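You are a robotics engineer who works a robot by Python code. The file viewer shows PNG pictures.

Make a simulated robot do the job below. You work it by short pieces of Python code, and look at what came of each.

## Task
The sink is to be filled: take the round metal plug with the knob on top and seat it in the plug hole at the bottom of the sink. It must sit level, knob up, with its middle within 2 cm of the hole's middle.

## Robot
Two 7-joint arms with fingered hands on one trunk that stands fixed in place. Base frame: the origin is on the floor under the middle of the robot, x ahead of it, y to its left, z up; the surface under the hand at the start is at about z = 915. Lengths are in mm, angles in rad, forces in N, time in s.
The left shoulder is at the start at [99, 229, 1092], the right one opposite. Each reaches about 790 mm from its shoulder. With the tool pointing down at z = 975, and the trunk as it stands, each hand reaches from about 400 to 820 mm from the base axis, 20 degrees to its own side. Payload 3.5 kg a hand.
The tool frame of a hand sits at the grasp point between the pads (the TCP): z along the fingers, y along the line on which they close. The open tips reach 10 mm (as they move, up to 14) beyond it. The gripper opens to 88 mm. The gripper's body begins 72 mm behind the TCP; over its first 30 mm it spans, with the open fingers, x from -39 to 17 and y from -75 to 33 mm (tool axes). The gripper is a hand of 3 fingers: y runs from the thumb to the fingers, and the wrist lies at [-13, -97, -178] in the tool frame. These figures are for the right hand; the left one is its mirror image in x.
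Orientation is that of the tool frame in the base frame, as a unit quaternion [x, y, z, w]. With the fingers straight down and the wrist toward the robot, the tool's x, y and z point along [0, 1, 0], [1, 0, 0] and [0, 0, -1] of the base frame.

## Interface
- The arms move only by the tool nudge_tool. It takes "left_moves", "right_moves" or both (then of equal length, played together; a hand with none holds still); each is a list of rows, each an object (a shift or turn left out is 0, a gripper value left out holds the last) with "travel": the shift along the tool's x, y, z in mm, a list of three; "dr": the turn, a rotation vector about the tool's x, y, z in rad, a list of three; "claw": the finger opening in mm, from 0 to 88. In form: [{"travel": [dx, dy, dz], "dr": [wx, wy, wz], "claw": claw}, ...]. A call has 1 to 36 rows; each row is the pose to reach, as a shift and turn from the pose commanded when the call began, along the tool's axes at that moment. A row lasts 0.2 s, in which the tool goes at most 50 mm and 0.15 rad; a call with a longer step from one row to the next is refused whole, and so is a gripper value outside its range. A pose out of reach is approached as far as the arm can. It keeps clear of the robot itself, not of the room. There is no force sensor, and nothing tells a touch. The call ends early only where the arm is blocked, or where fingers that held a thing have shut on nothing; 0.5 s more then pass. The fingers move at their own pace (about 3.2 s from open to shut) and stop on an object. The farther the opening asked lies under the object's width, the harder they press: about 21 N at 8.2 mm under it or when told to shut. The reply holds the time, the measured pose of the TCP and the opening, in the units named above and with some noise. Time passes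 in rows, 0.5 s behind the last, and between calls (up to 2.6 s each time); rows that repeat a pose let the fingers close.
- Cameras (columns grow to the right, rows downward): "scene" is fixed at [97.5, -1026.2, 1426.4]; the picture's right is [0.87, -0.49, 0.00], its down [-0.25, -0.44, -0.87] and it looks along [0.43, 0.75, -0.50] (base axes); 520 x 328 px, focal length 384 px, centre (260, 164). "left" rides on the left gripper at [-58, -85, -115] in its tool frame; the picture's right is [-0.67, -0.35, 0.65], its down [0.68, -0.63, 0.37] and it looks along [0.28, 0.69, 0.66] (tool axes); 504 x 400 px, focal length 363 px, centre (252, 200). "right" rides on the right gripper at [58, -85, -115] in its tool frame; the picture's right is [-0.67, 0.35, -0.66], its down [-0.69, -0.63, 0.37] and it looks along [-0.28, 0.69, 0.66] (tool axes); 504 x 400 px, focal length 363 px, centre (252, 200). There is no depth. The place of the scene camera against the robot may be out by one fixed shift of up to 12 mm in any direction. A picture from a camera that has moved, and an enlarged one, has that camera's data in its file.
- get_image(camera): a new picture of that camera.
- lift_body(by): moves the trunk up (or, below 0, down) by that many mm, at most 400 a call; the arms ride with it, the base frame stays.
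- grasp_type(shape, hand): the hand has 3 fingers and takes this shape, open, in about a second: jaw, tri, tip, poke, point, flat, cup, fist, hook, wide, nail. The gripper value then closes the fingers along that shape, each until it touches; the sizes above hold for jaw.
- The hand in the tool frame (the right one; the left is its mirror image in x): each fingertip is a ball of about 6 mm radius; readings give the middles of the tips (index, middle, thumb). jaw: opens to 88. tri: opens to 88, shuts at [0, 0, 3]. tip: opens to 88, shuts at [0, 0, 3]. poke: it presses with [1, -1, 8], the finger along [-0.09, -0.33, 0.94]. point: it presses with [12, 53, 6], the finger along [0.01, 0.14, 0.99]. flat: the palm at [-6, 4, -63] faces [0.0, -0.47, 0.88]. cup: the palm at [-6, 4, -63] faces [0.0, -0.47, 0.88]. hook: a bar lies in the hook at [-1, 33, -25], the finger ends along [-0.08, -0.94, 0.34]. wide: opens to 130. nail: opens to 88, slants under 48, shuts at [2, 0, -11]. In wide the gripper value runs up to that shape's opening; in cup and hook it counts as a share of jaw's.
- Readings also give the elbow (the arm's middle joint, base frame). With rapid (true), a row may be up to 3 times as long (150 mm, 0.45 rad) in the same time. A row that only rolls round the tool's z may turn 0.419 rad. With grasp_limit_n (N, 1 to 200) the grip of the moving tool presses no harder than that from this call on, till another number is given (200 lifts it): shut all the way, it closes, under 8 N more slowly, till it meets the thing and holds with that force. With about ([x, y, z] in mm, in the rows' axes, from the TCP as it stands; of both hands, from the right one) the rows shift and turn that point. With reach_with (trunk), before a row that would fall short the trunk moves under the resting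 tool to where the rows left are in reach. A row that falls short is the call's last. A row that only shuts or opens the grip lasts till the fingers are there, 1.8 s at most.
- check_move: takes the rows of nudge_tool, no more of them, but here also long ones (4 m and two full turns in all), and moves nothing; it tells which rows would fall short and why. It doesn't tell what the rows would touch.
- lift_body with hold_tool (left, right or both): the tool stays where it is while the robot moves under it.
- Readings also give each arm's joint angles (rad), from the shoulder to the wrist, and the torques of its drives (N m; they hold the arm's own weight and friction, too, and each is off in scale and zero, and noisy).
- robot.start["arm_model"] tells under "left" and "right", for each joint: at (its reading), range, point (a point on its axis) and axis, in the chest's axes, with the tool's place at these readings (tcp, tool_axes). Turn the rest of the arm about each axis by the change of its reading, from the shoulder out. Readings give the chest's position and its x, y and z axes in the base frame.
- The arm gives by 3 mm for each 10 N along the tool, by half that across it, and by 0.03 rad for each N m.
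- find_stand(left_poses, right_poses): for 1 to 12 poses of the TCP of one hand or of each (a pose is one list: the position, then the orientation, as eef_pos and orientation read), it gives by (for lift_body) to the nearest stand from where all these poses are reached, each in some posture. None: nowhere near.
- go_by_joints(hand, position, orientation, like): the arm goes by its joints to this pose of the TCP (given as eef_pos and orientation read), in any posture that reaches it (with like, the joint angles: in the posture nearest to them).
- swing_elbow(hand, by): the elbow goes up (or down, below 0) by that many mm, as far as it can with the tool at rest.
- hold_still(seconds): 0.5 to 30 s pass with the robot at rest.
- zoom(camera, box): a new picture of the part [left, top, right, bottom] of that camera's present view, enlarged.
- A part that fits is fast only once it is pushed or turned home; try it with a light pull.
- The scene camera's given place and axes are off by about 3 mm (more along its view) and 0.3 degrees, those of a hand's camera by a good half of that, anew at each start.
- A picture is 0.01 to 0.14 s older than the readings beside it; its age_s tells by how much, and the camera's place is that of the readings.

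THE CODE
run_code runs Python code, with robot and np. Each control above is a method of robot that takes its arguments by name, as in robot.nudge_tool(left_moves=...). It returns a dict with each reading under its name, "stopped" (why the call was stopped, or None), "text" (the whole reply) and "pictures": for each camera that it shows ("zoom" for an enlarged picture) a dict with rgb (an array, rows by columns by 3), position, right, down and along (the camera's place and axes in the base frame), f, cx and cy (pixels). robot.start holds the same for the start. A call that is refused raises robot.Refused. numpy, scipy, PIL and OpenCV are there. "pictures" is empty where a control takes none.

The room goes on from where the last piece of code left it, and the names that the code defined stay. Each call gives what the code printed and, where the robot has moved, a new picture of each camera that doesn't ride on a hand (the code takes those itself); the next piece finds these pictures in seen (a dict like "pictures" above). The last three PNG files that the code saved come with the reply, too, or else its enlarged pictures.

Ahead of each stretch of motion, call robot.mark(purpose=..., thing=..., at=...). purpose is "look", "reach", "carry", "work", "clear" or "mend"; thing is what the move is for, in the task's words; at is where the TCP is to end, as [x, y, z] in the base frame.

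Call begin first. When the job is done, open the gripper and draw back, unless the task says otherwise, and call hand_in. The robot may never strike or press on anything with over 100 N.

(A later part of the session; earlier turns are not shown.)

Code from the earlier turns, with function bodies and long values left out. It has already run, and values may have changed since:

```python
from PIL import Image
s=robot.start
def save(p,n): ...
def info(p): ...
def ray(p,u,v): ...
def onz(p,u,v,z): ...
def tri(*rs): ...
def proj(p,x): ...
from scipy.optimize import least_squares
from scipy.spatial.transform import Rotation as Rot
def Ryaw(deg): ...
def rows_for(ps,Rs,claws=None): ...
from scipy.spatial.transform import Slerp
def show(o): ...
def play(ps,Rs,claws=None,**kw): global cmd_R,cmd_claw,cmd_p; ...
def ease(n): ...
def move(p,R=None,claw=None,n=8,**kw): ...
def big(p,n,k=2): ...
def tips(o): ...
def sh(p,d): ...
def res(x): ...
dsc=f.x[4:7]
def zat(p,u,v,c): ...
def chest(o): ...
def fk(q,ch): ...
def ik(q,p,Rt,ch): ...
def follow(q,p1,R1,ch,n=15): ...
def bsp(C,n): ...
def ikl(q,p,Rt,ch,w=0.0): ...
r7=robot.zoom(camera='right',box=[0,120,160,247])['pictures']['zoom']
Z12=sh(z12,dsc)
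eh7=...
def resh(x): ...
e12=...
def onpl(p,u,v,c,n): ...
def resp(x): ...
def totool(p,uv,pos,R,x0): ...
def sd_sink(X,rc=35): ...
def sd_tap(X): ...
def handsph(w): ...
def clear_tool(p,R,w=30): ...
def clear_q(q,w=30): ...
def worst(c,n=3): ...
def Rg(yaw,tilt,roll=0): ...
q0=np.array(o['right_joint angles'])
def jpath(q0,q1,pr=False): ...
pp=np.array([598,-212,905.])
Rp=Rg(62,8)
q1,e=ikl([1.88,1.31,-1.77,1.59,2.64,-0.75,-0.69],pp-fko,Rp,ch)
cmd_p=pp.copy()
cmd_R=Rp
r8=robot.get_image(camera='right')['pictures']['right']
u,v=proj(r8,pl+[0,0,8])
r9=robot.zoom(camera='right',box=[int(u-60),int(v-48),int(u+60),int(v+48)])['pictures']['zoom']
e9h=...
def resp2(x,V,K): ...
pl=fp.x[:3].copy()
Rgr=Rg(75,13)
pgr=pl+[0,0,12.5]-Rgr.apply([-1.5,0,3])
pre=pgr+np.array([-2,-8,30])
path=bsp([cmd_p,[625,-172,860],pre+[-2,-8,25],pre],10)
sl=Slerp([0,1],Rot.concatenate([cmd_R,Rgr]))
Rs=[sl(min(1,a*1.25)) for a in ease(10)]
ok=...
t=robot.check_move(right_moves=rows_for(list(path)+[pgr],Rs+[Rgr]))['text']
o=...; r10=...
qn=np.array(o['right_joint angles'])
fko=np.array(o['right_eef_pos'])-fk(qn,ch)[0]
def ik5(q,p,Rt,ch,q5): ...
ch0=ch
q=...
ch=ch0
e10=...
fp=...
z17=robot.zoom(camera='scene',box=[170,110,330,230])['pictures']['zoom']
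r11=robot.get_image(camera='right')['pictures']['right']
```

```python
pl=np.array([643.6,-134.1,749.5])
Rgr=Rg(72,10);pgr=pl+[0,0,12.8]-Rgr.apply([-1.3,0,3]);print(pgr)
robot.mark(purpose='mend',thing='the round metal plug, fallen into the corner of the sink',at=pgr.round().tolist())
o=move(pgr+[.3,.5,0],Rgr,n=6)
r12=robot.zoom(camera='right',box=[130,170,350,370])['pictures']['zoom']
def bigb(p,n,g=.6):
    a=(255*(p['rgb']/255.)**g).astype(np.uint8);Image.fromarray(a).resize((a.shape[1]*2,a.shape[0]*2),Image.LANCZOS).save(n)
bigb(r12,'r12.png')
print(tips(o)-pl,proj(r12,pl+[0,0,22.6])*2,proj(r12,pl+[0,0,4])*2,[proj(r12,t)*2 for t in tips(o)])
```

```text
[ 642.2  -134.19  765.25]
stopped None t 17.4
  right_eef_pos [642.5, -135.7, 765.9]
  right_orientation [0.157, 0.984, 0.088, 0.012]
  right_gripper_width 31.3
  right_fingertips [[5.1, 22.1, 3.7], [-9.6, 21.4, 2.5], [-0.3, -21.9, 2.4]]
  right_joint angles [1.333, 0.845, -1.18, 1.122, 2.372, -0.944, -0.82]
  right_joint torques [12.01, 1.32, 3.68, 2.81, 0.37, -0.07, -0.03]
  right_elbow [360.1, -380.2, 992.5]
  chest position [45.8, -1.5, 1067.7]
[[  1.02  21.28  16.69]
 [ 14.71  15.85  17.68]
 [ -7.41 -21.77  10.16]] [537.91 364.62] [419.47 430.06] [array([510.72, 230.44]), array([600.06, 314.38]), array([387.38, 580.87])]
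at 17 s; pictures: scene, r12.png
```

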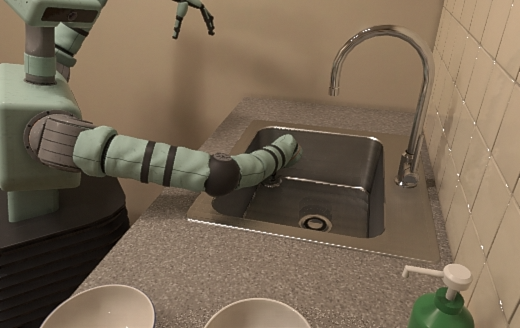

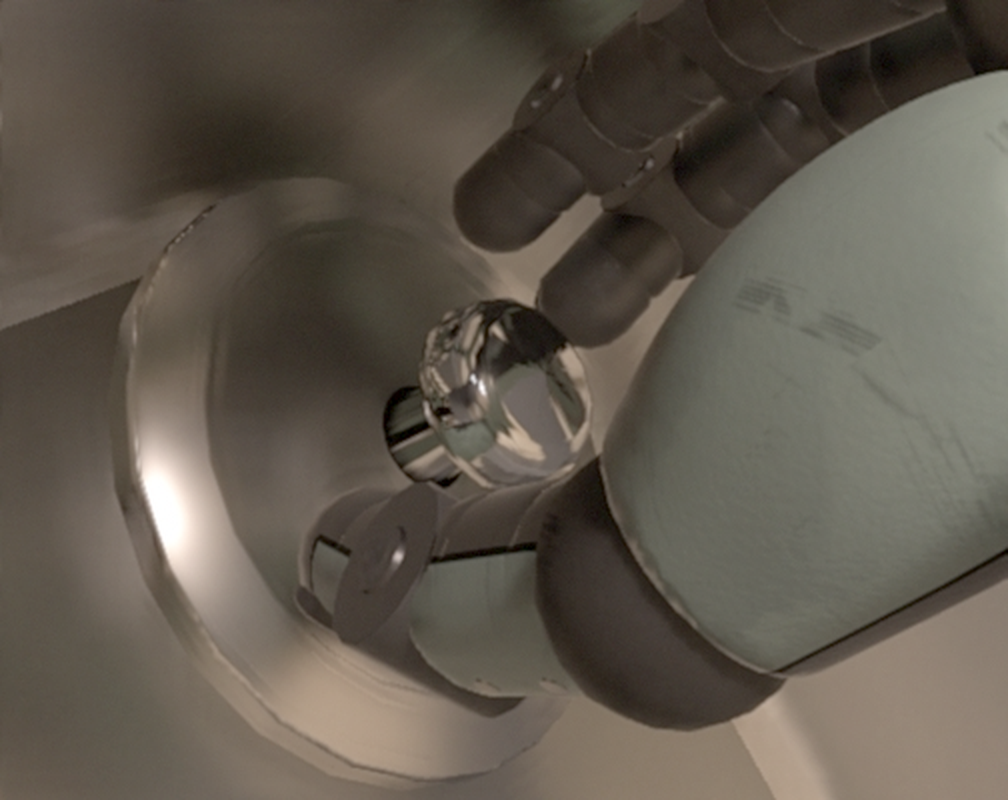

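```python
e12h=[(300,178),(215,205),(170,245),(140,305),(126,390),(132,480),(152,560),(190,635),(250,702),(320,752),(410,778),(490,765),(545,730)]
def fitplug(p,E,K,c0):
    f=least_squares(resp2,list(c0)+[0,0],args=([(p,E,1)],[(p,h,uv,1) for h,uv in K]));n=np.r_[f.x[3:],1];n/=np.linalg.norm(n)
    R=Rot.from_quat(o['right_orientation']);print('plug',f.x[:3],f.x[3:]*57.3,'res',np.abs(f.fun).max().round(2),'neck in tool',R.inv().apply(f.x[:3]+13*n-o['right_eef_pos']));return f.x
fitplug(r12,e12h,[(22.6,(538,378)),(4,(424,438))],pl)
q=np.array(o['right_joint angles']);x,R,P,A=fk(q,chest(o));J=np.cross(A,x-P)/1000
dt=np.array(o['right_joint torques'])-[14.46,6.55,5.89,1.28,0.32,0.34,0.06];W=np.array([1,1,1,1,5,5,5.])
F=np.linalg.lstsq(J*W[:,None],-dt*W,rcond=None)[0];print('force on hand',F,dt+J@F)
z16=robot.zoom(camera='scene',box=[245,160,305,198])['pictures']['zoom'];bigb(z16,'z16.png')
```

```text
plug [ 644.8  -134.15  748.7 ] [-1.45 -2.29] res 0.32 neck in tool [-1.57  0.82  4.43]
force on hand [ 0.89 -6.15  7.69] [ 0.79 -0.63  0.19 -0.13 -0.08 -0.11 -0.15]
at 17 s; pictures: z16.png
```

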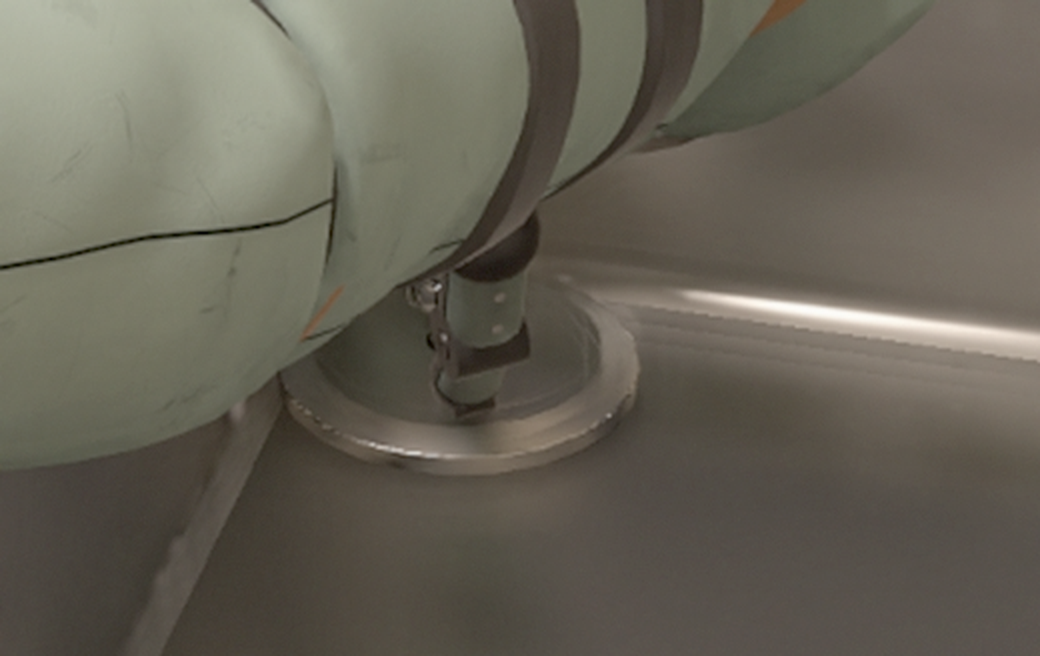

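```python
p0=cmd_p.copy()
o=play([p0+[0.2,0,-d] for d in (.3,.7,1.1,1.3,1.3,1.3)],[cmd_R]*6,[0]*6,grasp_limit_n=6)
r13=robot.zoom(camera='right',box=[130,170,350,370])['pictures']['zoom'];bigb(r13,'r13.png')
z16=robot.zoom(camera='scene',box=[245,160,305,198])['pictures']['zoom'];bigb(z16,'z16.png')
g=robot.zoom(camera='right',box=[130,170,350,370]);print(g['text']);print(tips(o)-pl)
```

```text
stopped None t 20.1
  right_eef_pos [640.8, -133.6, 764.9]
  right_orientation [0.153, 0.984, 0.085, 0.012]
  right_gripper_width 6.9
  right_fingertips [[6.2, 7.0, 4.6], [-10.4, 11.8, 3.9], [0.2, -13.7, 2.6]]
  right_joint angles [1.339, 0.84, -1.185, 1.117, 2.368, -0.949, -0.815]
  right_joint torques [12.33, 4.51, 5.22, 1.28, 0.19, 0.51, -0.11]
  right_elbow [362.5, -377.7, 992.2]
  chest position [45.6, -1.0, 1067.6]
2.00 times; it has an f, cx and cy of its own
[[ -6.38   9.71  12.08]
 [ 10.84   9.06  13.55]
 [ -6.96 -11.87  10.49]]
at 20 s; pictures: scene, r13.png, z16.png
```

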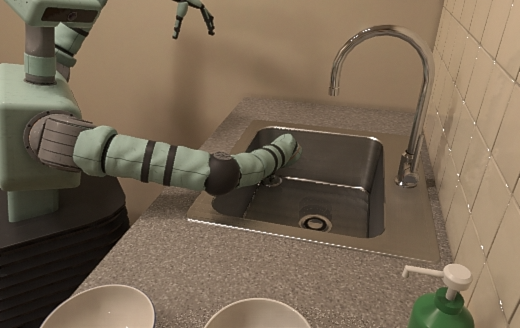

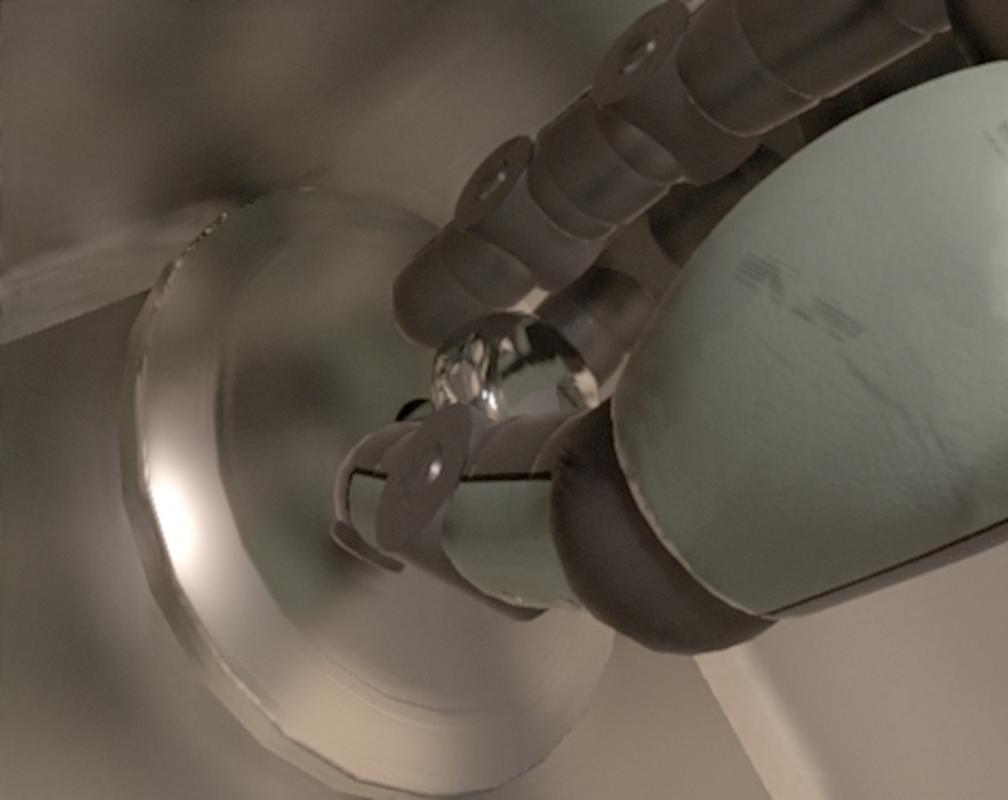

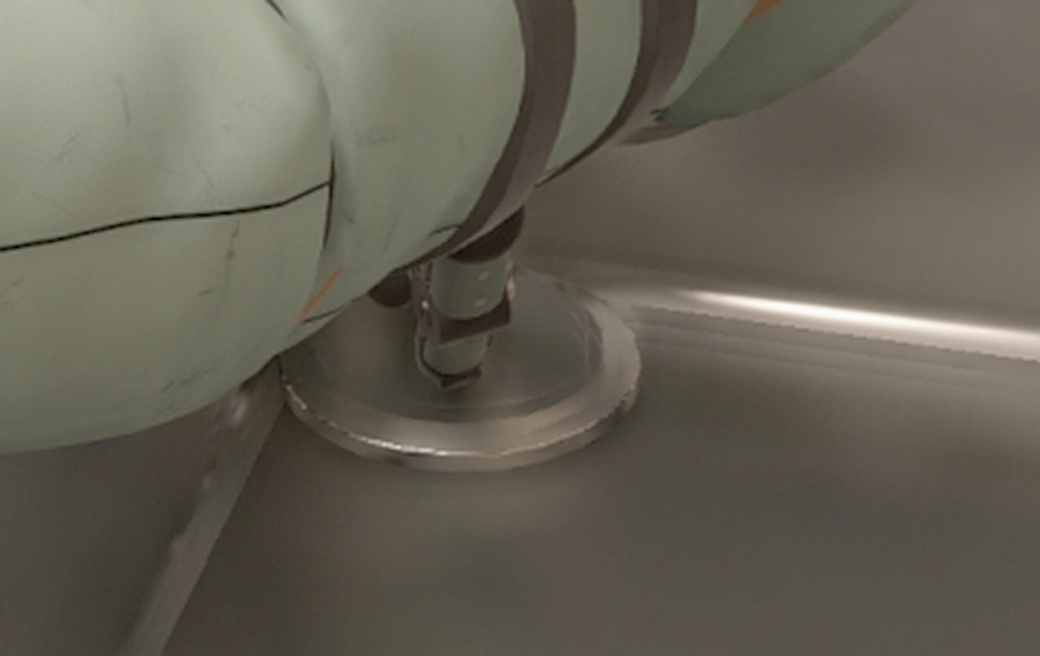

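```python
g=robot.zoom(camera='right',box=[130,170,350,370]);r14=g['pictures']['zoom'];bigb(r14,'r14.png');print({k:v for k,v in g.items() if k!='pictures'})
a=r13['rgb'].mean(2);b=r14['rgb'].mean(2)
bigb({'rgb':np.dstack([a,b,b])},'diff.png')
```

```text
{'stopped': None, 'text': '2.00 times; it has an f, cx and cy of its own', '2.00 times; it has an f, cx and cy of its own': ''}
at 20 s; pictures: r14.png, diff.png
```

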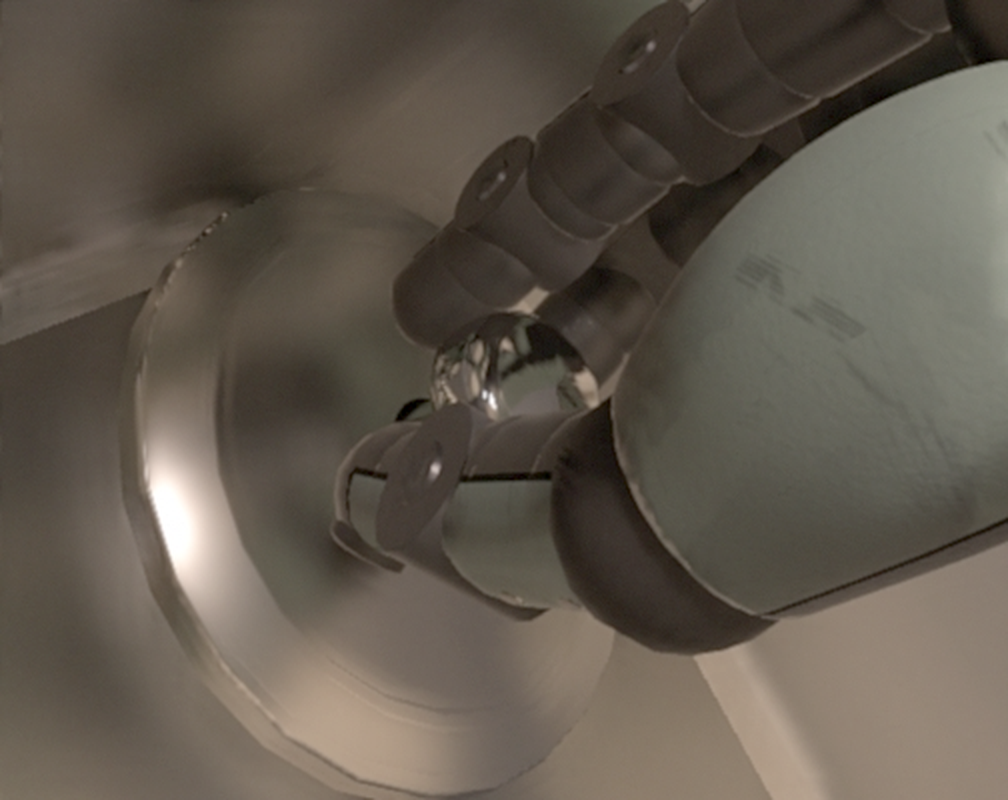

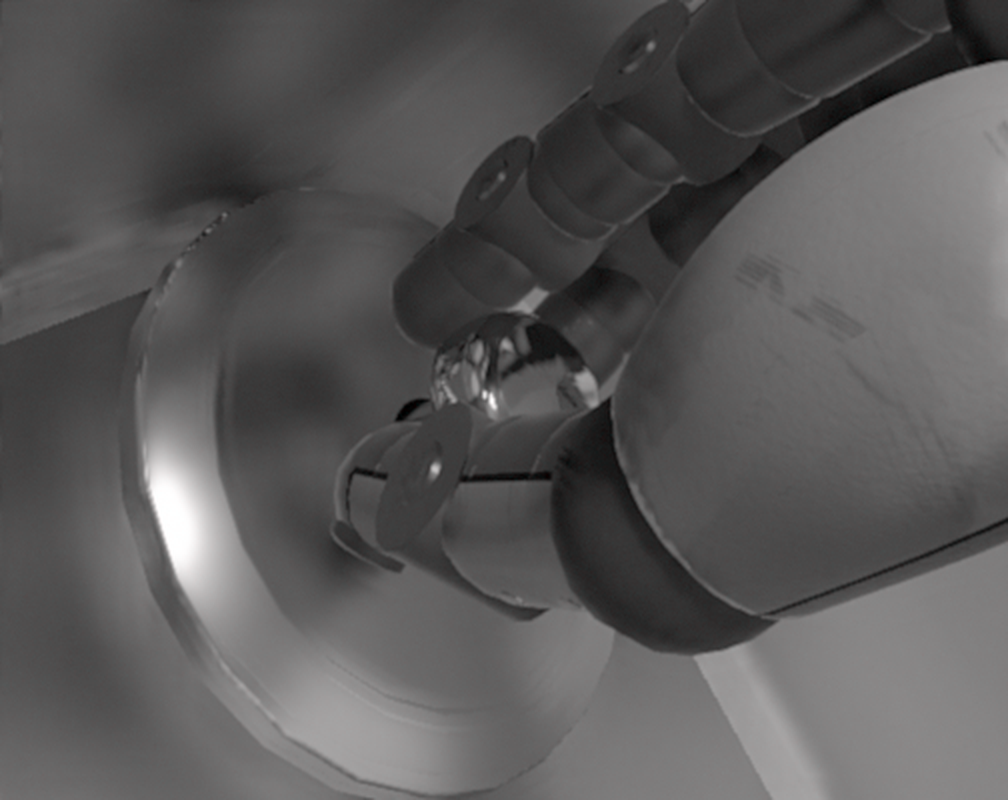

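```python
Rh=Rg(30,10)
hole=np.array([640.2,-377.8,746.])
neck=np.array([-3,-.3,3])
ph=np.r_[hole[:2],0]-Rh.apply(neck)*[1,1,0]+[0,0,cmd_p[2]+14];print(ph)
n=16
path=bsp([cmd_p,cmd_p+[0,-8,12],cmd_p+[0,-60,14],ph+[0,60,0],ph],n)
sl=Slerp([0,1],Rot.concatenate([cmd_R,Rh]));Rs=[sl(min(1,a)) for a in ease(n)]
ch=chest(o);q=np.array(o['right_joint angles']);fko=np.array(o['right_eef_pos'])-fk(q,ch)[0];ok=True
for p,R in zip(path,Rs):
    q=follow(q,p-fko,R,ch,3)
    if q[4]>2.3:q,_=ik5(q,p-fko,R,ch,2.3)
    c=clear_q(q,14);print(p,q,fk(q,ch)[2][3].round(),round(c['fore']),round(c['cam']),round(c['wrist']));ok&=min(c['fore'],c['cam'],c['wrist'])>4
t=robot.check_move(right_moves=rows_for(list(path),Rs))['text'];print(t)
if ok and t.startswith('every'):
    robot.mark(purpose='carry',thing='the round metal plug with the knob',at=(ph-[0,0,14]).round().tolist())
    o=play(list(path),Rs)
    r15=robot.zoom(camera='right',box=[80,160,340,400])['pictures']['zoom'];bigb(r15,'r15.png',.8)
    z18=robot.zoom(camera='scene',box=[275,185,355,240])['pictures']['zoom'];bigb(z18,'z18.png',.8)
```

```text
[ 638.5  -375.31  777.95]
[ 642.7  -135.42  766.09] [ 1.3   0.82 -1.09  1.11  2.3  -0.99 -0.77] [ 357. -376.  984.] 7 10 63
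[ 642.69 -141.78  770.48] [ 1.3   0.85 -1.09  1.14  2.29 -0.98 -0.75] [ 355. -383.  987.] 11 12 65
[ 642.62 -153.29  774.04] [ 1.29  0.89 -1.1   1.17  2.28 -0.95 -0.72] [ 350. -392.  991.] 13 17 69
[ 642.46 -168.81  776.06] [ 1.27  0.93 -1.1   1.21  2.26 -0.92 -0.69] [ 343. -404.  994.] 15 22 75
[ 642.16 -187.31  777.02] [ 1.26  0.98 -1.1   1.24  2.25 -0.88 -0.67] [ 335. -416.  998.] 16 29 82
[ 641.73 -207.98  777.42] [ 1.24  1.03 -1.1   1.27  2.23 -0.83 -0.64] [ 326. -428. 1001.] 17 36 89
[ 641.16 -230.09  777.63] [ 1.22  1.08 -1.1   1.3   2.21 -0.79 -0.61] [ 317. -440. 1005.] 17 44 96
[ 640.55 -252.92  777.78] [ 1.2   1.13 -1.1   1.32  2.2  -0.75 -0.58] [ 307. -451. 1010.] 16 52 103
[ 639.96 -275.74  777.86] [ 1.18  1.17 -1.11  1.34  2.18 -0.71 -0.55] [ 298. -461. 1014.] 16 60 110
[ 639.44 -297.85  777.91] [ 1.16  1.21 -1.11  1.34  2.17 -0.67 -0.52] [ 289. -469. 1019.] 16 68 110
[ 639.04 -318.53  777.94] [ 1.15  1.25 -1.12  1.35  2.16 -0.64 -0.5 ] [ 282. -475. 1022.] 14 77 95
[ 638.76 -337.06  777.95] [ 1.14  1.27 -1.12  1.35  2.15 -0.61 -0.48] [ 276. -480. 1026.] 14 84 82
[ 638.6  -352.72  777.95] [ 1.13  1.29 -1.13  1.34  2.15 -0.59 -0.46] [ 271. -484. 1029.] 11 91 71
[ 638.53 -364.79  777.95] [ 1.12  1.31 -1.13  1.34  2.14 -0.57 -0.44] [ 268. -487. 1030.] 10 96 63
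[ 638.51 -372.57  777.95] [ 1.12  1.32 -1.13  1.33  2.14 -0.56 -0.43] [ 266. -488. 1032.] 10 100 58
[ 638.5  -375.31  777.95] [ 1.12  1.32 -1.13  1.33  2.14 -0.56 -0.43] [ 265. -489. 1032.] 10 101 56
every row is in reach
right fingertips at the last pose, as now bent (base frame): [[642.0, -366.0, 775.0], [654.0, -378.0, 776.0], [627.0, -382.0, 772.0]]
stopped None t 23.8
  right_eef_pos [638.2, -374.7, 779.1]
  right_orientation [0.496, 0.864, 0.075, 0.043]
  right_gripper_width 8.9
  right_fingertips [[5.2, 6.7, 2.9], [-8.8, 12.8, 2.8], [0.2, -13.7, 2.6]]
  right_joint angles [1.18, 1.34, -1.246, 1.342, 2.204, -0.506, -0.478]
  right_joint torques [10.29, 8.16, 6.34, -0.4, 0.21, 0.36, -0.02]
  right_elbow [267.1, -488.7, 1046.2]
  chest position [46.5, -2.4, 1068.6]
at 24 s; pictures: scene, r15.png, z18.png
```

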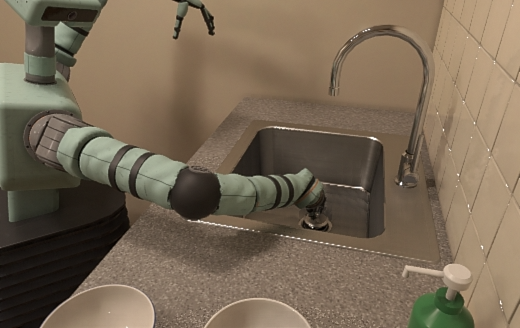

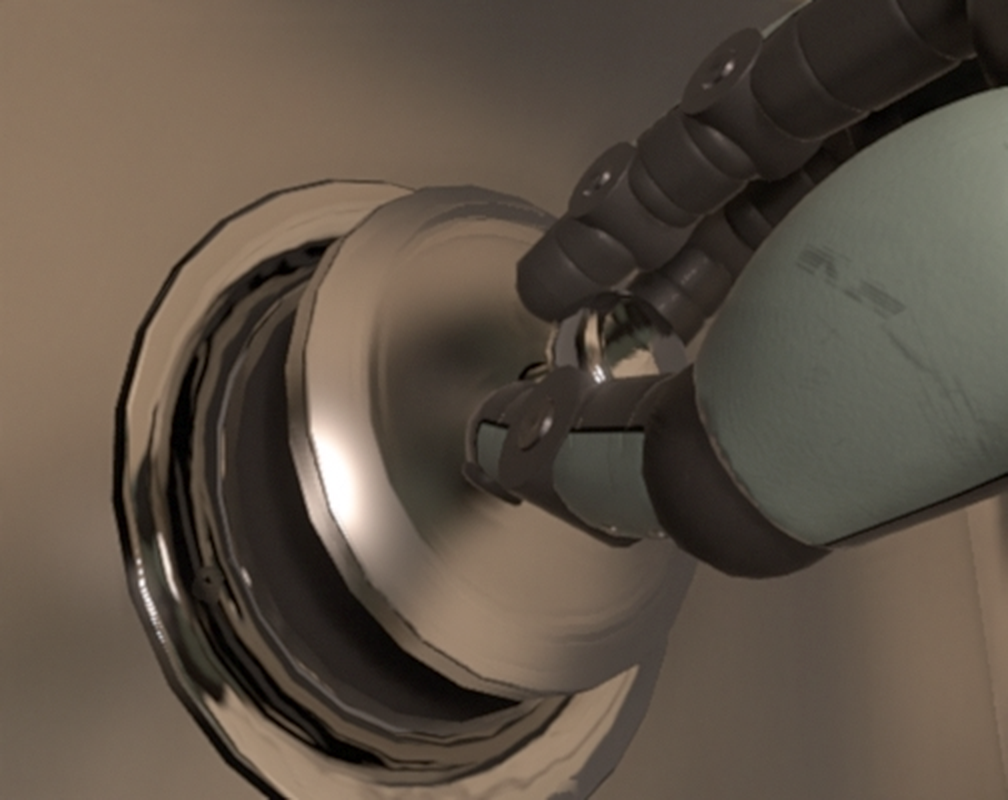

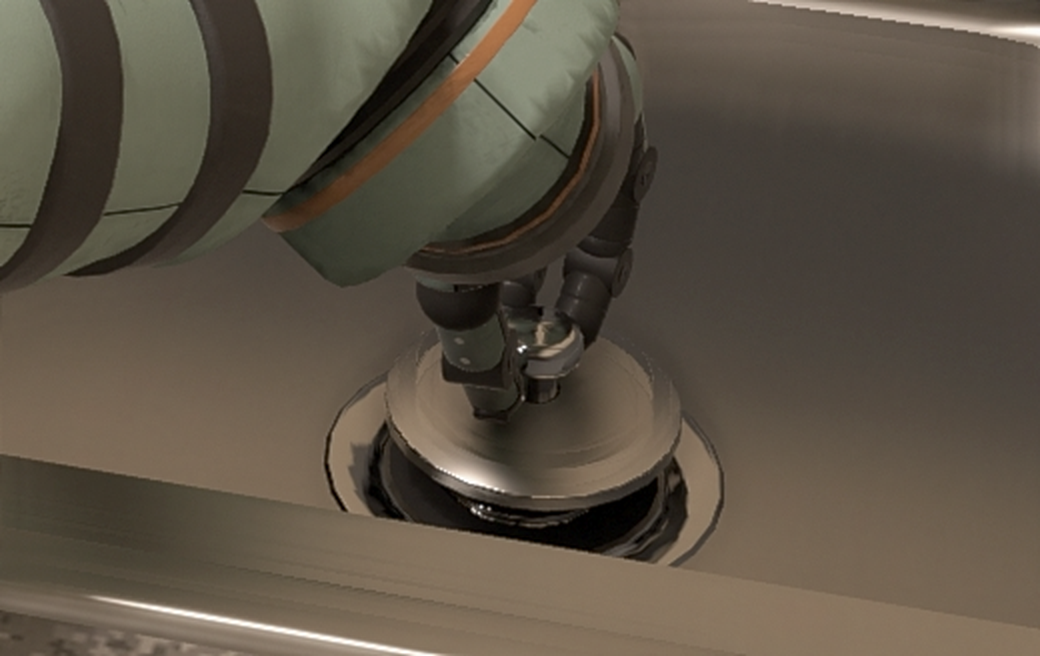

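```python
Z18=sh(z18,dsc)
ep15=[(470,186),(415,191),(380,206),(342,238),(316,292),(302,365),(309,440),(328,510),(365,575),(415,630),(475,673),(545,692),(592,687),(668,635),(695,575),(530,203)]
ep18=[(386,395),(395,430),(425,464),(470,486),(530,497),(590,492),(645,470),(678,432),(678,395),(655,362),(615,338),(420,342),(396,365)]
er15=[(335,180),(272,193),(220,221),(174,267),(138,332),(117,410),(114,500),(129,592),(162,679),(215,754),(390,183),(625,758),(655,700)]
er18=[(325,455),(330,428),(350,400),(380,376),(329,486),(342,510),(705,436),(721,466),(724,497),(712,530),(686,561)]
f1=least_squares(resp2,[640,-378,764,0,0],args=([(r15,ep15,1),(Z18,ep18,.6)],[(Z18,4,(539,390),.6),(Z18,22.6,(544,333),.6)]));print('plug',f1.x[:3],f1.x[3:]*57.3,np.abs(f1.fun).max())
def resr(x,V): return [np.linalg.norm((onz(p,u/2,v/2,x[2])-x[:3])[:2])-x[3] for p,E in V for u,v in E]
f2=least_squares(resr,[640,-378,746,45],args=([(r15,er15),(Z18,er18)],));print('ring',f2.x,np.abs(f2.fun).max())
f3=least_squares(resr,[640,-378,746,45],args=([(r15,er15),(Z18,er18),(r7,eh7)],));print('ring3',f3.x,np.abs(f3.fun).max())
ed15=[(290,305),(252,355),(232,420),(226,490),(245,570),(290,650),(350,710),(430,735),(490,722)]
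f4=least_squares(resr,[640,-378,746,30],args=([(r15,ed15),(r7,[(140,192),(300,250),(412,420),(335,570),(190,620),(20,205),(30,595)])],));print('dark',f4.x,np.abs(f4.fun).max())
```

```text
plug [ 640.54 -376.32  762.22] [-0.52  0.06] 1.1441422746821217
ring [ 637.26 -378.41  745.62   46.03] 0.5456794435877725
ring3 [ 639.51 -377.24  744.9    46.44] 2.400303805219977
dark [ 647.62 -378.24  730.41   33.04] 1.6391821544571883
at 24 s; pictures: none, as the robot has not moved
```

```python
tgt=cmd_p+[-2.8,-1.9,-13.2]
robot.mark(purpose='carry',thing='the round metal plug with the knob',at=tgt.round().tolist())
p0=cmd_p.copy();d=tgt-p0
ps=[p0+d*[min(1,a*1.8),min(1,a*1.8),a] for a in ease(5)]
o=play(ps,[cmd_R]*5)
r16=robot.zoom(camera='right',box=[80,160,340,400])['pictures']['zoom'];bigb(r16,'r16.png',.8)
z19=robot.zoom(camera='scene',box=[275,185,355,240])['pictures']['zoom'];bigb(z19,'z19.png',.8)
```

```text
stopped None t 25.0
  right_eef_pos [634.4, -376.1, 765.3]
  right_orientation [0.496, 0.864, 0.075, 0.043]
  right_gripper_width 8.9
  right_fingertips [[5.2, 6.7, 2.9], [-8.8, 12.8, 2.8], [0.2, -13.7, 2.6]]
  right_joint angles [1.145, 1.326, -1.229, 1.332, 2.208, -0.487, -0.511]
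  right_joint torques [10.42, 8.94, 6.4, -0.29, 0.27, 0.29, 0.0]
  right_elbow [265.0, -487.4, 1036.3]
  chest position [46.4, -2.4, 1068.6]
at 25 s; pictures: scene, r16.png, z19.png
```

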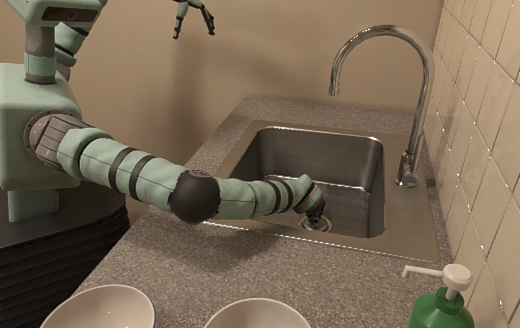

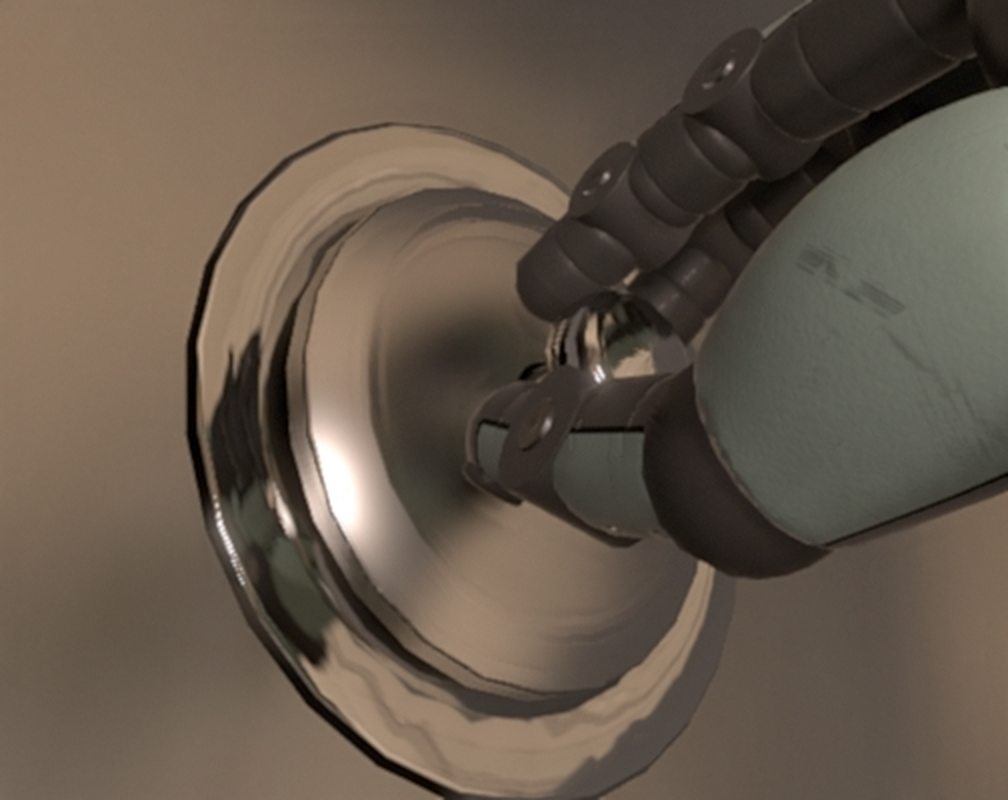

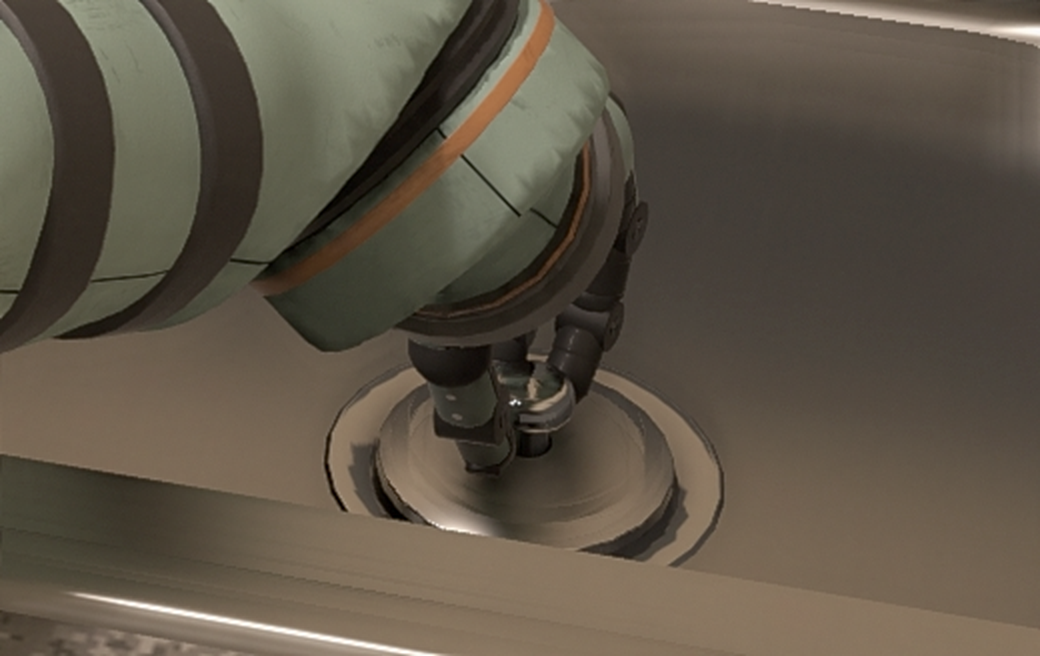

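```python
tq=np.array(o['right_joint torques'])
tgt=cmd_p+[0.3,0,-3]
robot.mark(purpose='work',thing='the round metal plug, seated in the plug hole',at=tgt.round().tolist())
o=move(tgt,n=3)
def force(o,tq):
    q=np.array(o['right_joint angles']);x,R,P,A=fk(q,chest(o));J=np.cross(A,x-P)/1000
    dt=np.array(o['right_joint torques'])-tq;return np.linalg.lstsq(J*W[:,None],-dt*W,rcond=None)[0]
print(force(o,tq))
r17=robot.zoom(camera='right',box=[80,160,340,400])['pictures']['zoom'];bigb(r17,'r17.png',.8)
z20=robot.zoom(camera='scene',box=[275,185,355,240])['pictures']['zoom']
a=r16['rgb'].mean(2);b=r17['rgb'].mean(2);bigb({'rgb':np.dstack([a,b,b])},'diff.png')
a=z19['rgb'].mean(2);b=z20['rgb'].mean(2);bigb({'rgb':np.dstack([a,b,b])},'diff2.png')
```

```text
stopped None t 26.0
  right_eef_pos [635.7, -376.4, 764.0]
  right_orientation [0.498, 0.863, 0.073, 0.043]
  right_gripper_width 8.8
  right_fingertips [[5.3, 7.5, 4.0], [-8.8, 12.8, 2.8], [0.2, -13.0, 3.0]]
  right_joint angles [1.141, 1.319, -1.225, 1.321, 2.213, -0.494, -0.517]
  right_joint torques [8.38, 6.7, 3.91, -0.32, -0.05, 0.01, 0.02]
  right_elbow [267.8, -489.1, 1033.9]
  chest position [45.7, -1.3, 1068.2]
[-2.99 -0.77  7.27]
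at 26 s; pictures: scene, r17.png, diff.png, diff2.png
```

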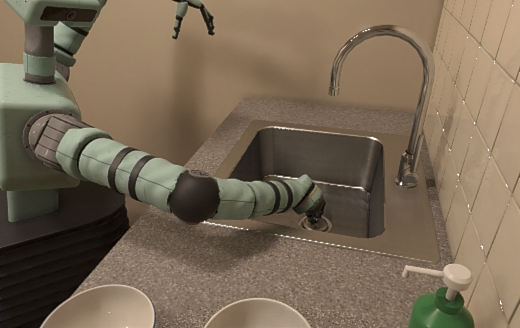

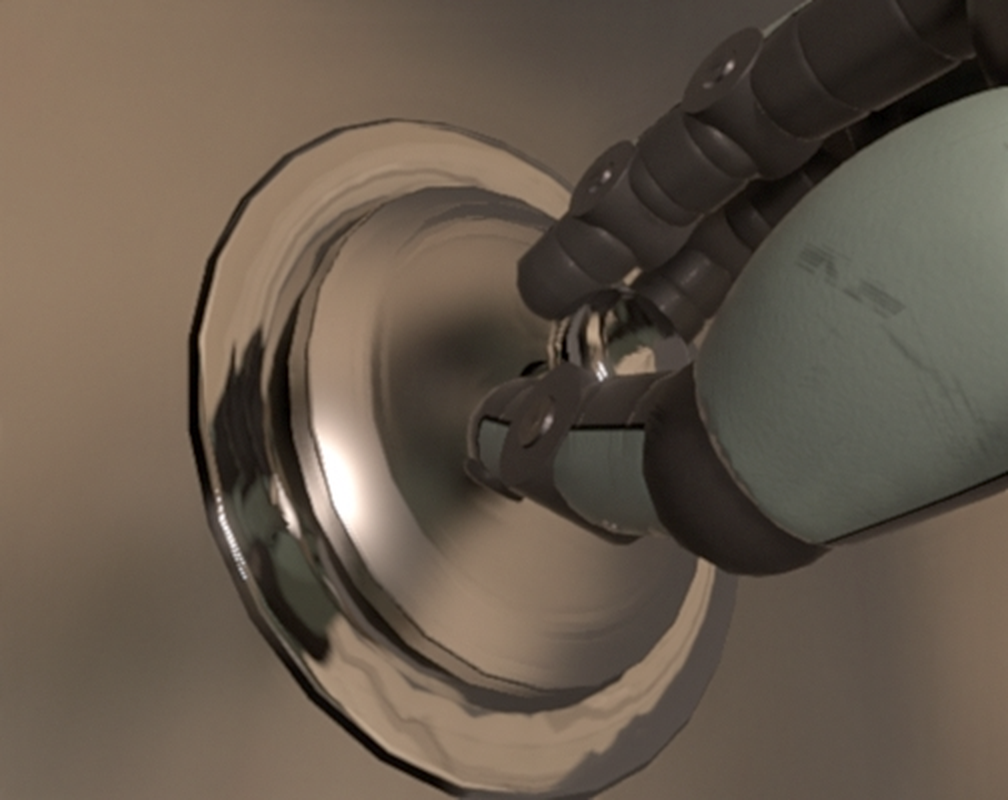

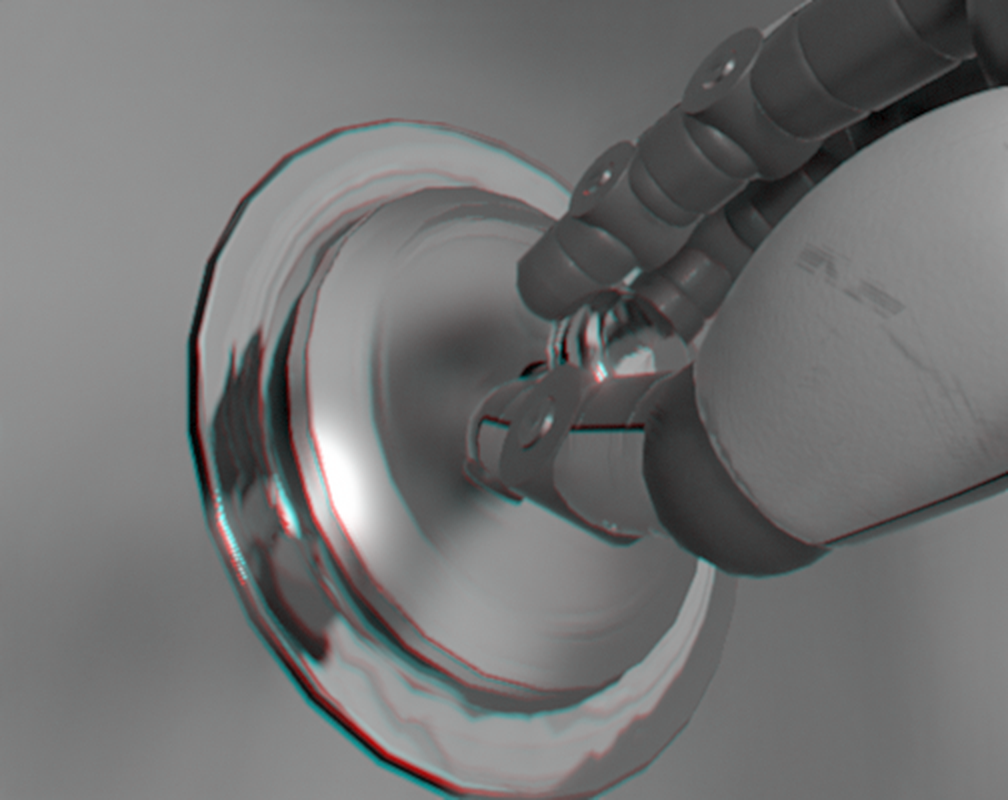

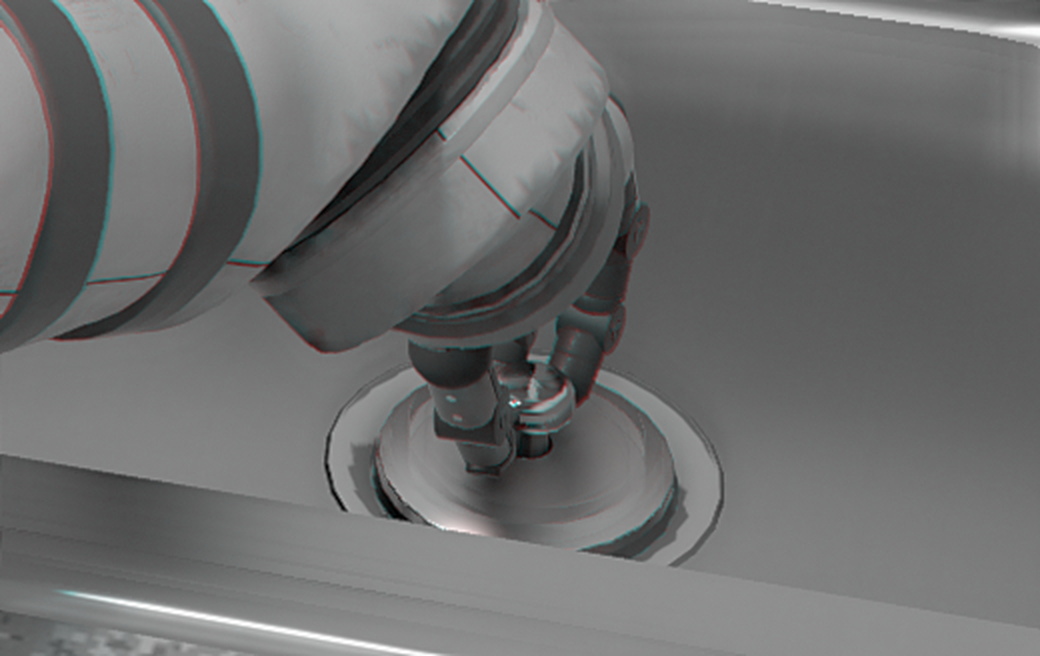

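```python
end=np.array([545,-370,975.]);Re=Rg(20,5)
p0=cmd_p.copy();p1=p0+[0,0,5]
n=12
path=bsp([p1,p1+[0,0,50],[600,-375,890],end],n)
sl=Slerp([0,1],Rot.concatenate([cmd_R,Re]));Rs=[sl(min(1,a)) for a in ease(n)]
ch=chest(o);q=np.array(o['right_joint angles']);fko=np.array(o['right_eef_pos'])-fk(q,ch)[0];ok=True
for p,R in zip(path,Rs):
    q=follow(q,p-fko,R,ch,3);c=clear_q(q,44);print(p,q,fk(q,ch)[2][3].round(),worst(c,2));ok&=min(c.values())>0
t=robot.check_move(right_moves=rows_for(list(path),Rs))['text'];print(t)
if ok and t.startswith('every'):
    robot.mark(purpose='clear',thing='the round metal plug, seated in the plug hole',at=end.tolist())
    o=play([p0+[0,0,d] for d in (2,2.6,3.2,4,5)],[cmd_R]*5,[44]*5)
    if o['right_gripper_width']>34:
        o=play(list(path),Rs)
    z21=robot.zoom(camera='scene',box=[280,200,350,244])['pictures']['zoom'];bigb(z21,'z21.png',.8)
    r18=robot.get_image(camera='right')['pictures']['right'];u,v=proj(r18,[637,-378,752]);print(u,v)
    r19=robot.zoom(camera='right',box=[int(u-75),int(v-60),int(u+75),int(v+60)])['pictures']['zoom'];bigb(r19,'r19.png',.8)
```

```text
[ 635.91 -377.21  771.28] [ 1.16  1.33 -1.23  1.33  2.21 -0.5  -0.49] [ 267. -489. 1039.] [('fore', 7.9), ('ttip', 11.3)]
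[ 634.77 -377.14  783.72] [ 1.19  1.36 -1.26  1.37  2.18 -0.5  -0.44] [ 265. -491. 1049.] [('fore', 18.3), ('ttip', 23.9)]
[ 631.15 -376.9   802.25] [ 1.24  1.41 -1.3   1.42  2.14 -0.51 -0.35] [ 260. -494. 1064.] [('fore', 34.2), ('ttip', 42.6)]
[ 624.34 -376.44  824.92] [ 1.3   1.46 -1.33  1.49  2.09 -0.53 -0.23] [ 253. -498. 1082.] [('fore', 53.2), ('ttip', 65.6)]
[ 614.57 -375.74  849.93] [ 1.37  1.53 -1.36  1.56  2.04 -0.56 -0.11] [ 242. -503. 1100.] [('fore', 73.8), ('wrist', 82.7)]
[ 602.61 -374.84  875.74] [ 1.43  1.59 -1.38  1.64  2.   -0.61  0.01] [ 229. -507. 1116.] [('cam', 90.3), ('fore', 95.6)]
[ 589.47 -373.81  900.97] [ 1.48  1.65 -1.38  1.71  1.97 -0.67  0.12] [ 215. -510. 1130.] [('cam', 97.7), ('flange', 113.9)]
[ 576.26 -372.73  924.34] [ 1.53  1.71 -1.38  1.78  1.96 -0.73  0.21] [ 202. -513. 1141.] [('palm', 103.8), ('cam', 109.1)]
[ 564.12 -371.7   944.65] [ 1.57  1.75 -1.36  1.83  1.96 -0.8   0.28] [ 190. -515. 1149.] [('palm', 98.3), ('mmcp', 103.3)]
[ 554.16 -370.82  960.67] [ 1.6   1.79 -1.35  1.86  1.98 -0.85  0.33] [ 180. -516. 1154.] [('mmcp', 96.7), ('palm', 97.1)]
[ 547.45 -370.22  971.2 ] [ 1.62  1.81 -1.34  1.88  1.99 -0.89  0.36] [ 174. -516. 1158.] [('mmcp', 93.9), ('palm', 97.8)]
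[ 545. -370.  975.] [ 1.62  1.82 -1.33  1.89  1.99 -0.9   0.37] [ 172. -517. 1159.] [('mmcp', 93.2), ('palm', 98.4)]
every row is in reach
right fingertips at the last pose, as now bent (base frame): [[551.0, -362.0, 972.0], [560.0, -374.0, 973.0], [533.0, -374.0, 971.0]]
stopped None t 27.5
  right_eef_pos [636.3, -378.1, 767.6]
  right_orientation [0.498, 0.863, 0.074, 0.043]
  right_gripper_width 51.3
  right_fingertips [[6.0, 28.3, 4.3], [-9.9, 27.7, 2.6], [1.7, -37.6, 0.7]]
  right_joint angles [1.143, 1.326, -1.223, 1.328, 2.21, -0.494, -0.511]
  right_joint torques [10.07, 8.39, 6.14, 0.03, 0.15, 0.4, -0.01]
  right_elbow [265.9, -490.9, 1035.2]
  chest position [46.6, -1.9, 1067.9]
stopped None t 30.6
  right_eef_pos [543.8, -370.4, 973.1]
  right_orientation [0.571, 0.82, 0.037, 0.026]
  right_gripper_width 44.7
  right_fingertips [[6.0, 28.3, 4.3], [-9.9, 27.7, 2.6], [0.1, -29.1, 3.0]]
  right_joint angles [1.607, 1.819, -1.323, 1.897, 1.986, -0.892, 0.367]
  right_joint torques [6.8, 3.75, 6.66, -1.53, 0.09, 0.38, 0.0]
  right_elbow [170.9, -515.1, 1161.3]
  chest position [45.4, -1.9, 1068.7]
142.2923451208201 301.70503389925346
at 31 s; pictures: scene, z21.png, r19.png
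```

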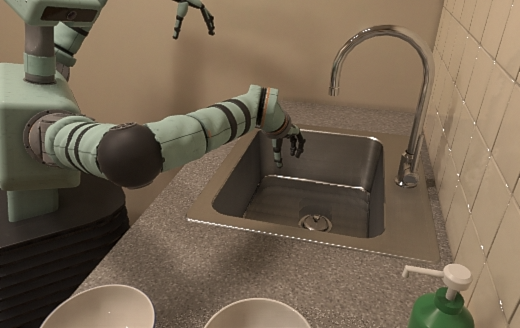

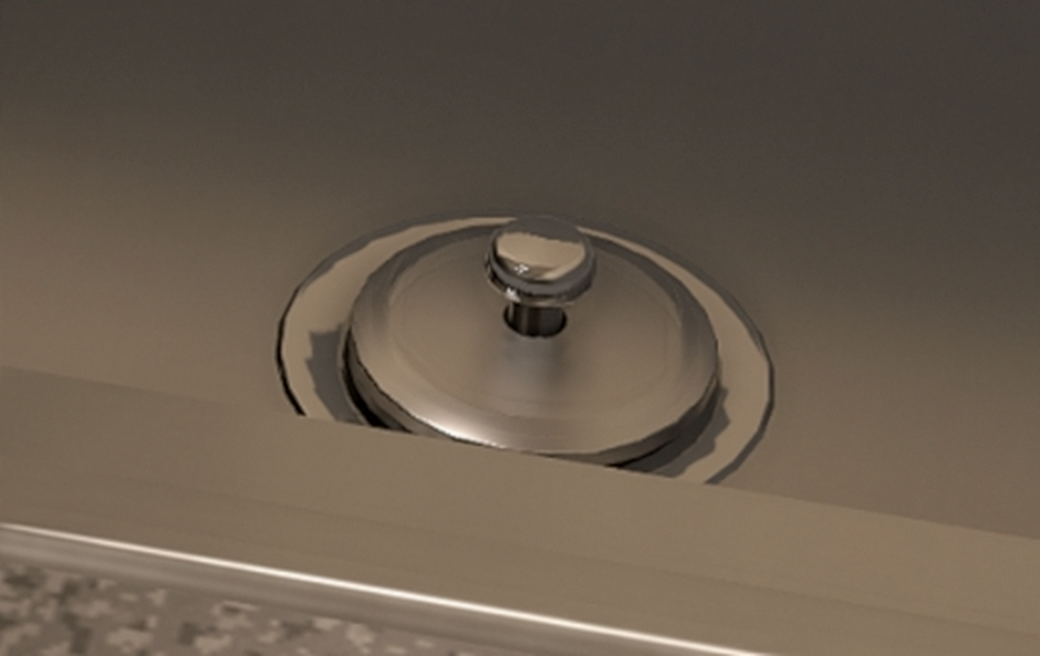

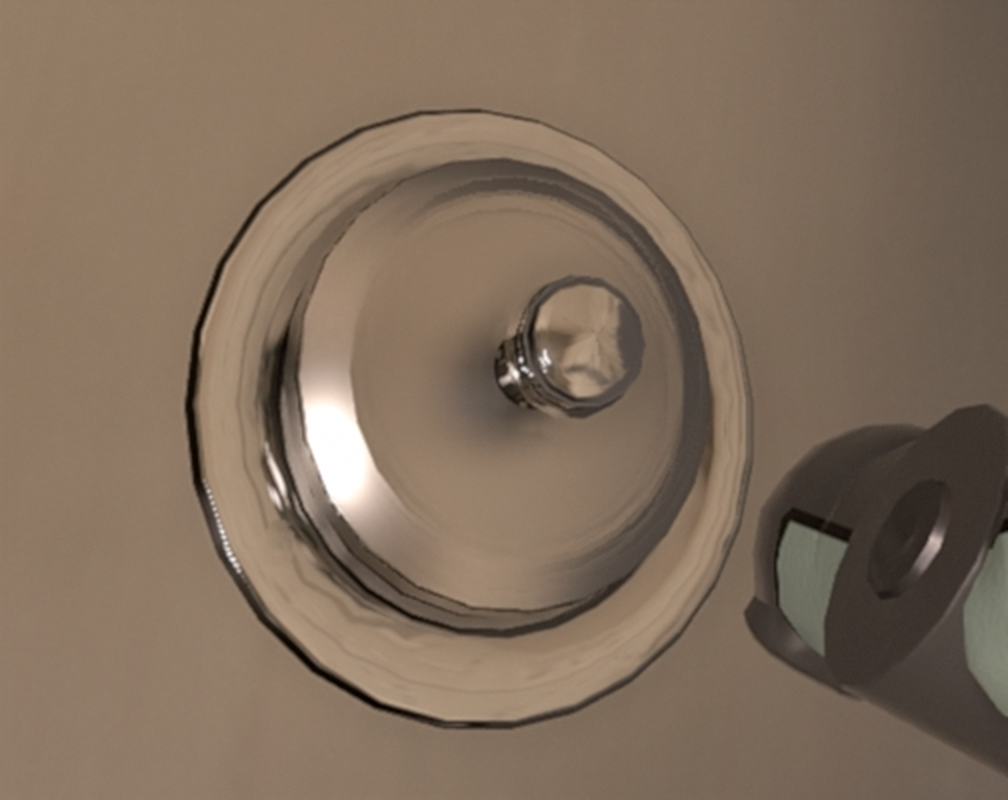

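```python
Z21=sh(z21,dsc)
ep19=[(500,158),(450,162),(400,181),(355,218),(320,268),(302,335),(300,400),(315,465),(345,520),(385,565),(440,597),(500,610),(560,605),(615,585),(660,540),(695,480),(711,410),(703,335),(675,270),(630,213),(570,174)]
er19=[(460,110),(365,128),(275,186),(215,280),(188,400),(205,520),(270,635),(375,708),(490,729),(600,700),(690,620),(745,500),(750,400),(715,275),(640,180),(545,124)]
ep21=[(351,335),(362,292),(400,255),(460,231),(620,247),(680,280),(715,335),(712,385),(675,422),(620,447),(480,443),(420,420),(372,378)]
er21=[(278,350),(285,310),(325,262),(400,225),(470,214),(640,238),(720,285),(765,345),(773,400),(755,445),(715,480),(298,410)]
f1=least_squares(resp2,[640,-378,750,0,0],args=([(r19,ep19,1),(Z21,ep21,1)],[(Z21,4,(535,320),1),(r19,22.6,(594,337),1)]))
f2=least_squares(resr,[640,-378,746,45],args=([(r19,er19),(Z21,er21)],))
print('plug',f1.x[:3],'tilt deg',f1.x[3:]*57.3,'ring',f2.x,'offset',np.linalg.norm(f1.x[:2]-f2.x[:2]))
Image.fromarray(np.hstack([s['pictures']['scene']['rgb'],robot.get_image(camera='scene')['pictures']['scene']['rgb']])).save('cmp.png')
```

```text
plug [ 642.8  -375.61  747.7 ] tilt deg [0.18 0.71] ring [ 639.29 -377.23  744.43   45.72] offset 3.862755493762593
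at 31 s; pictures: cmp.png
```

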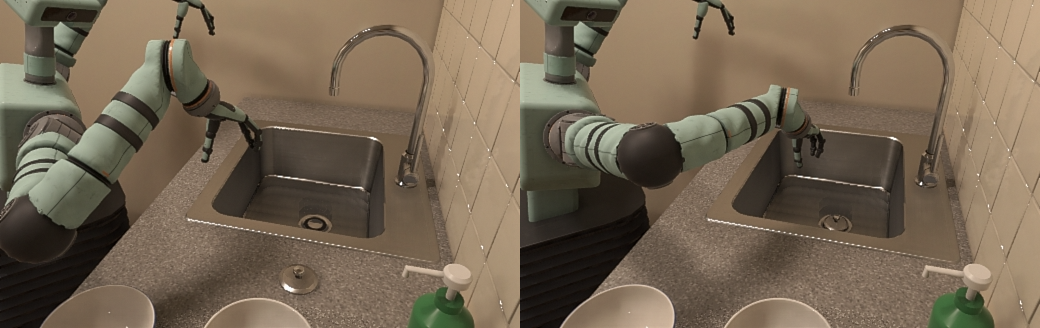

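Request:
hand_in()

```text
Handed in.
```

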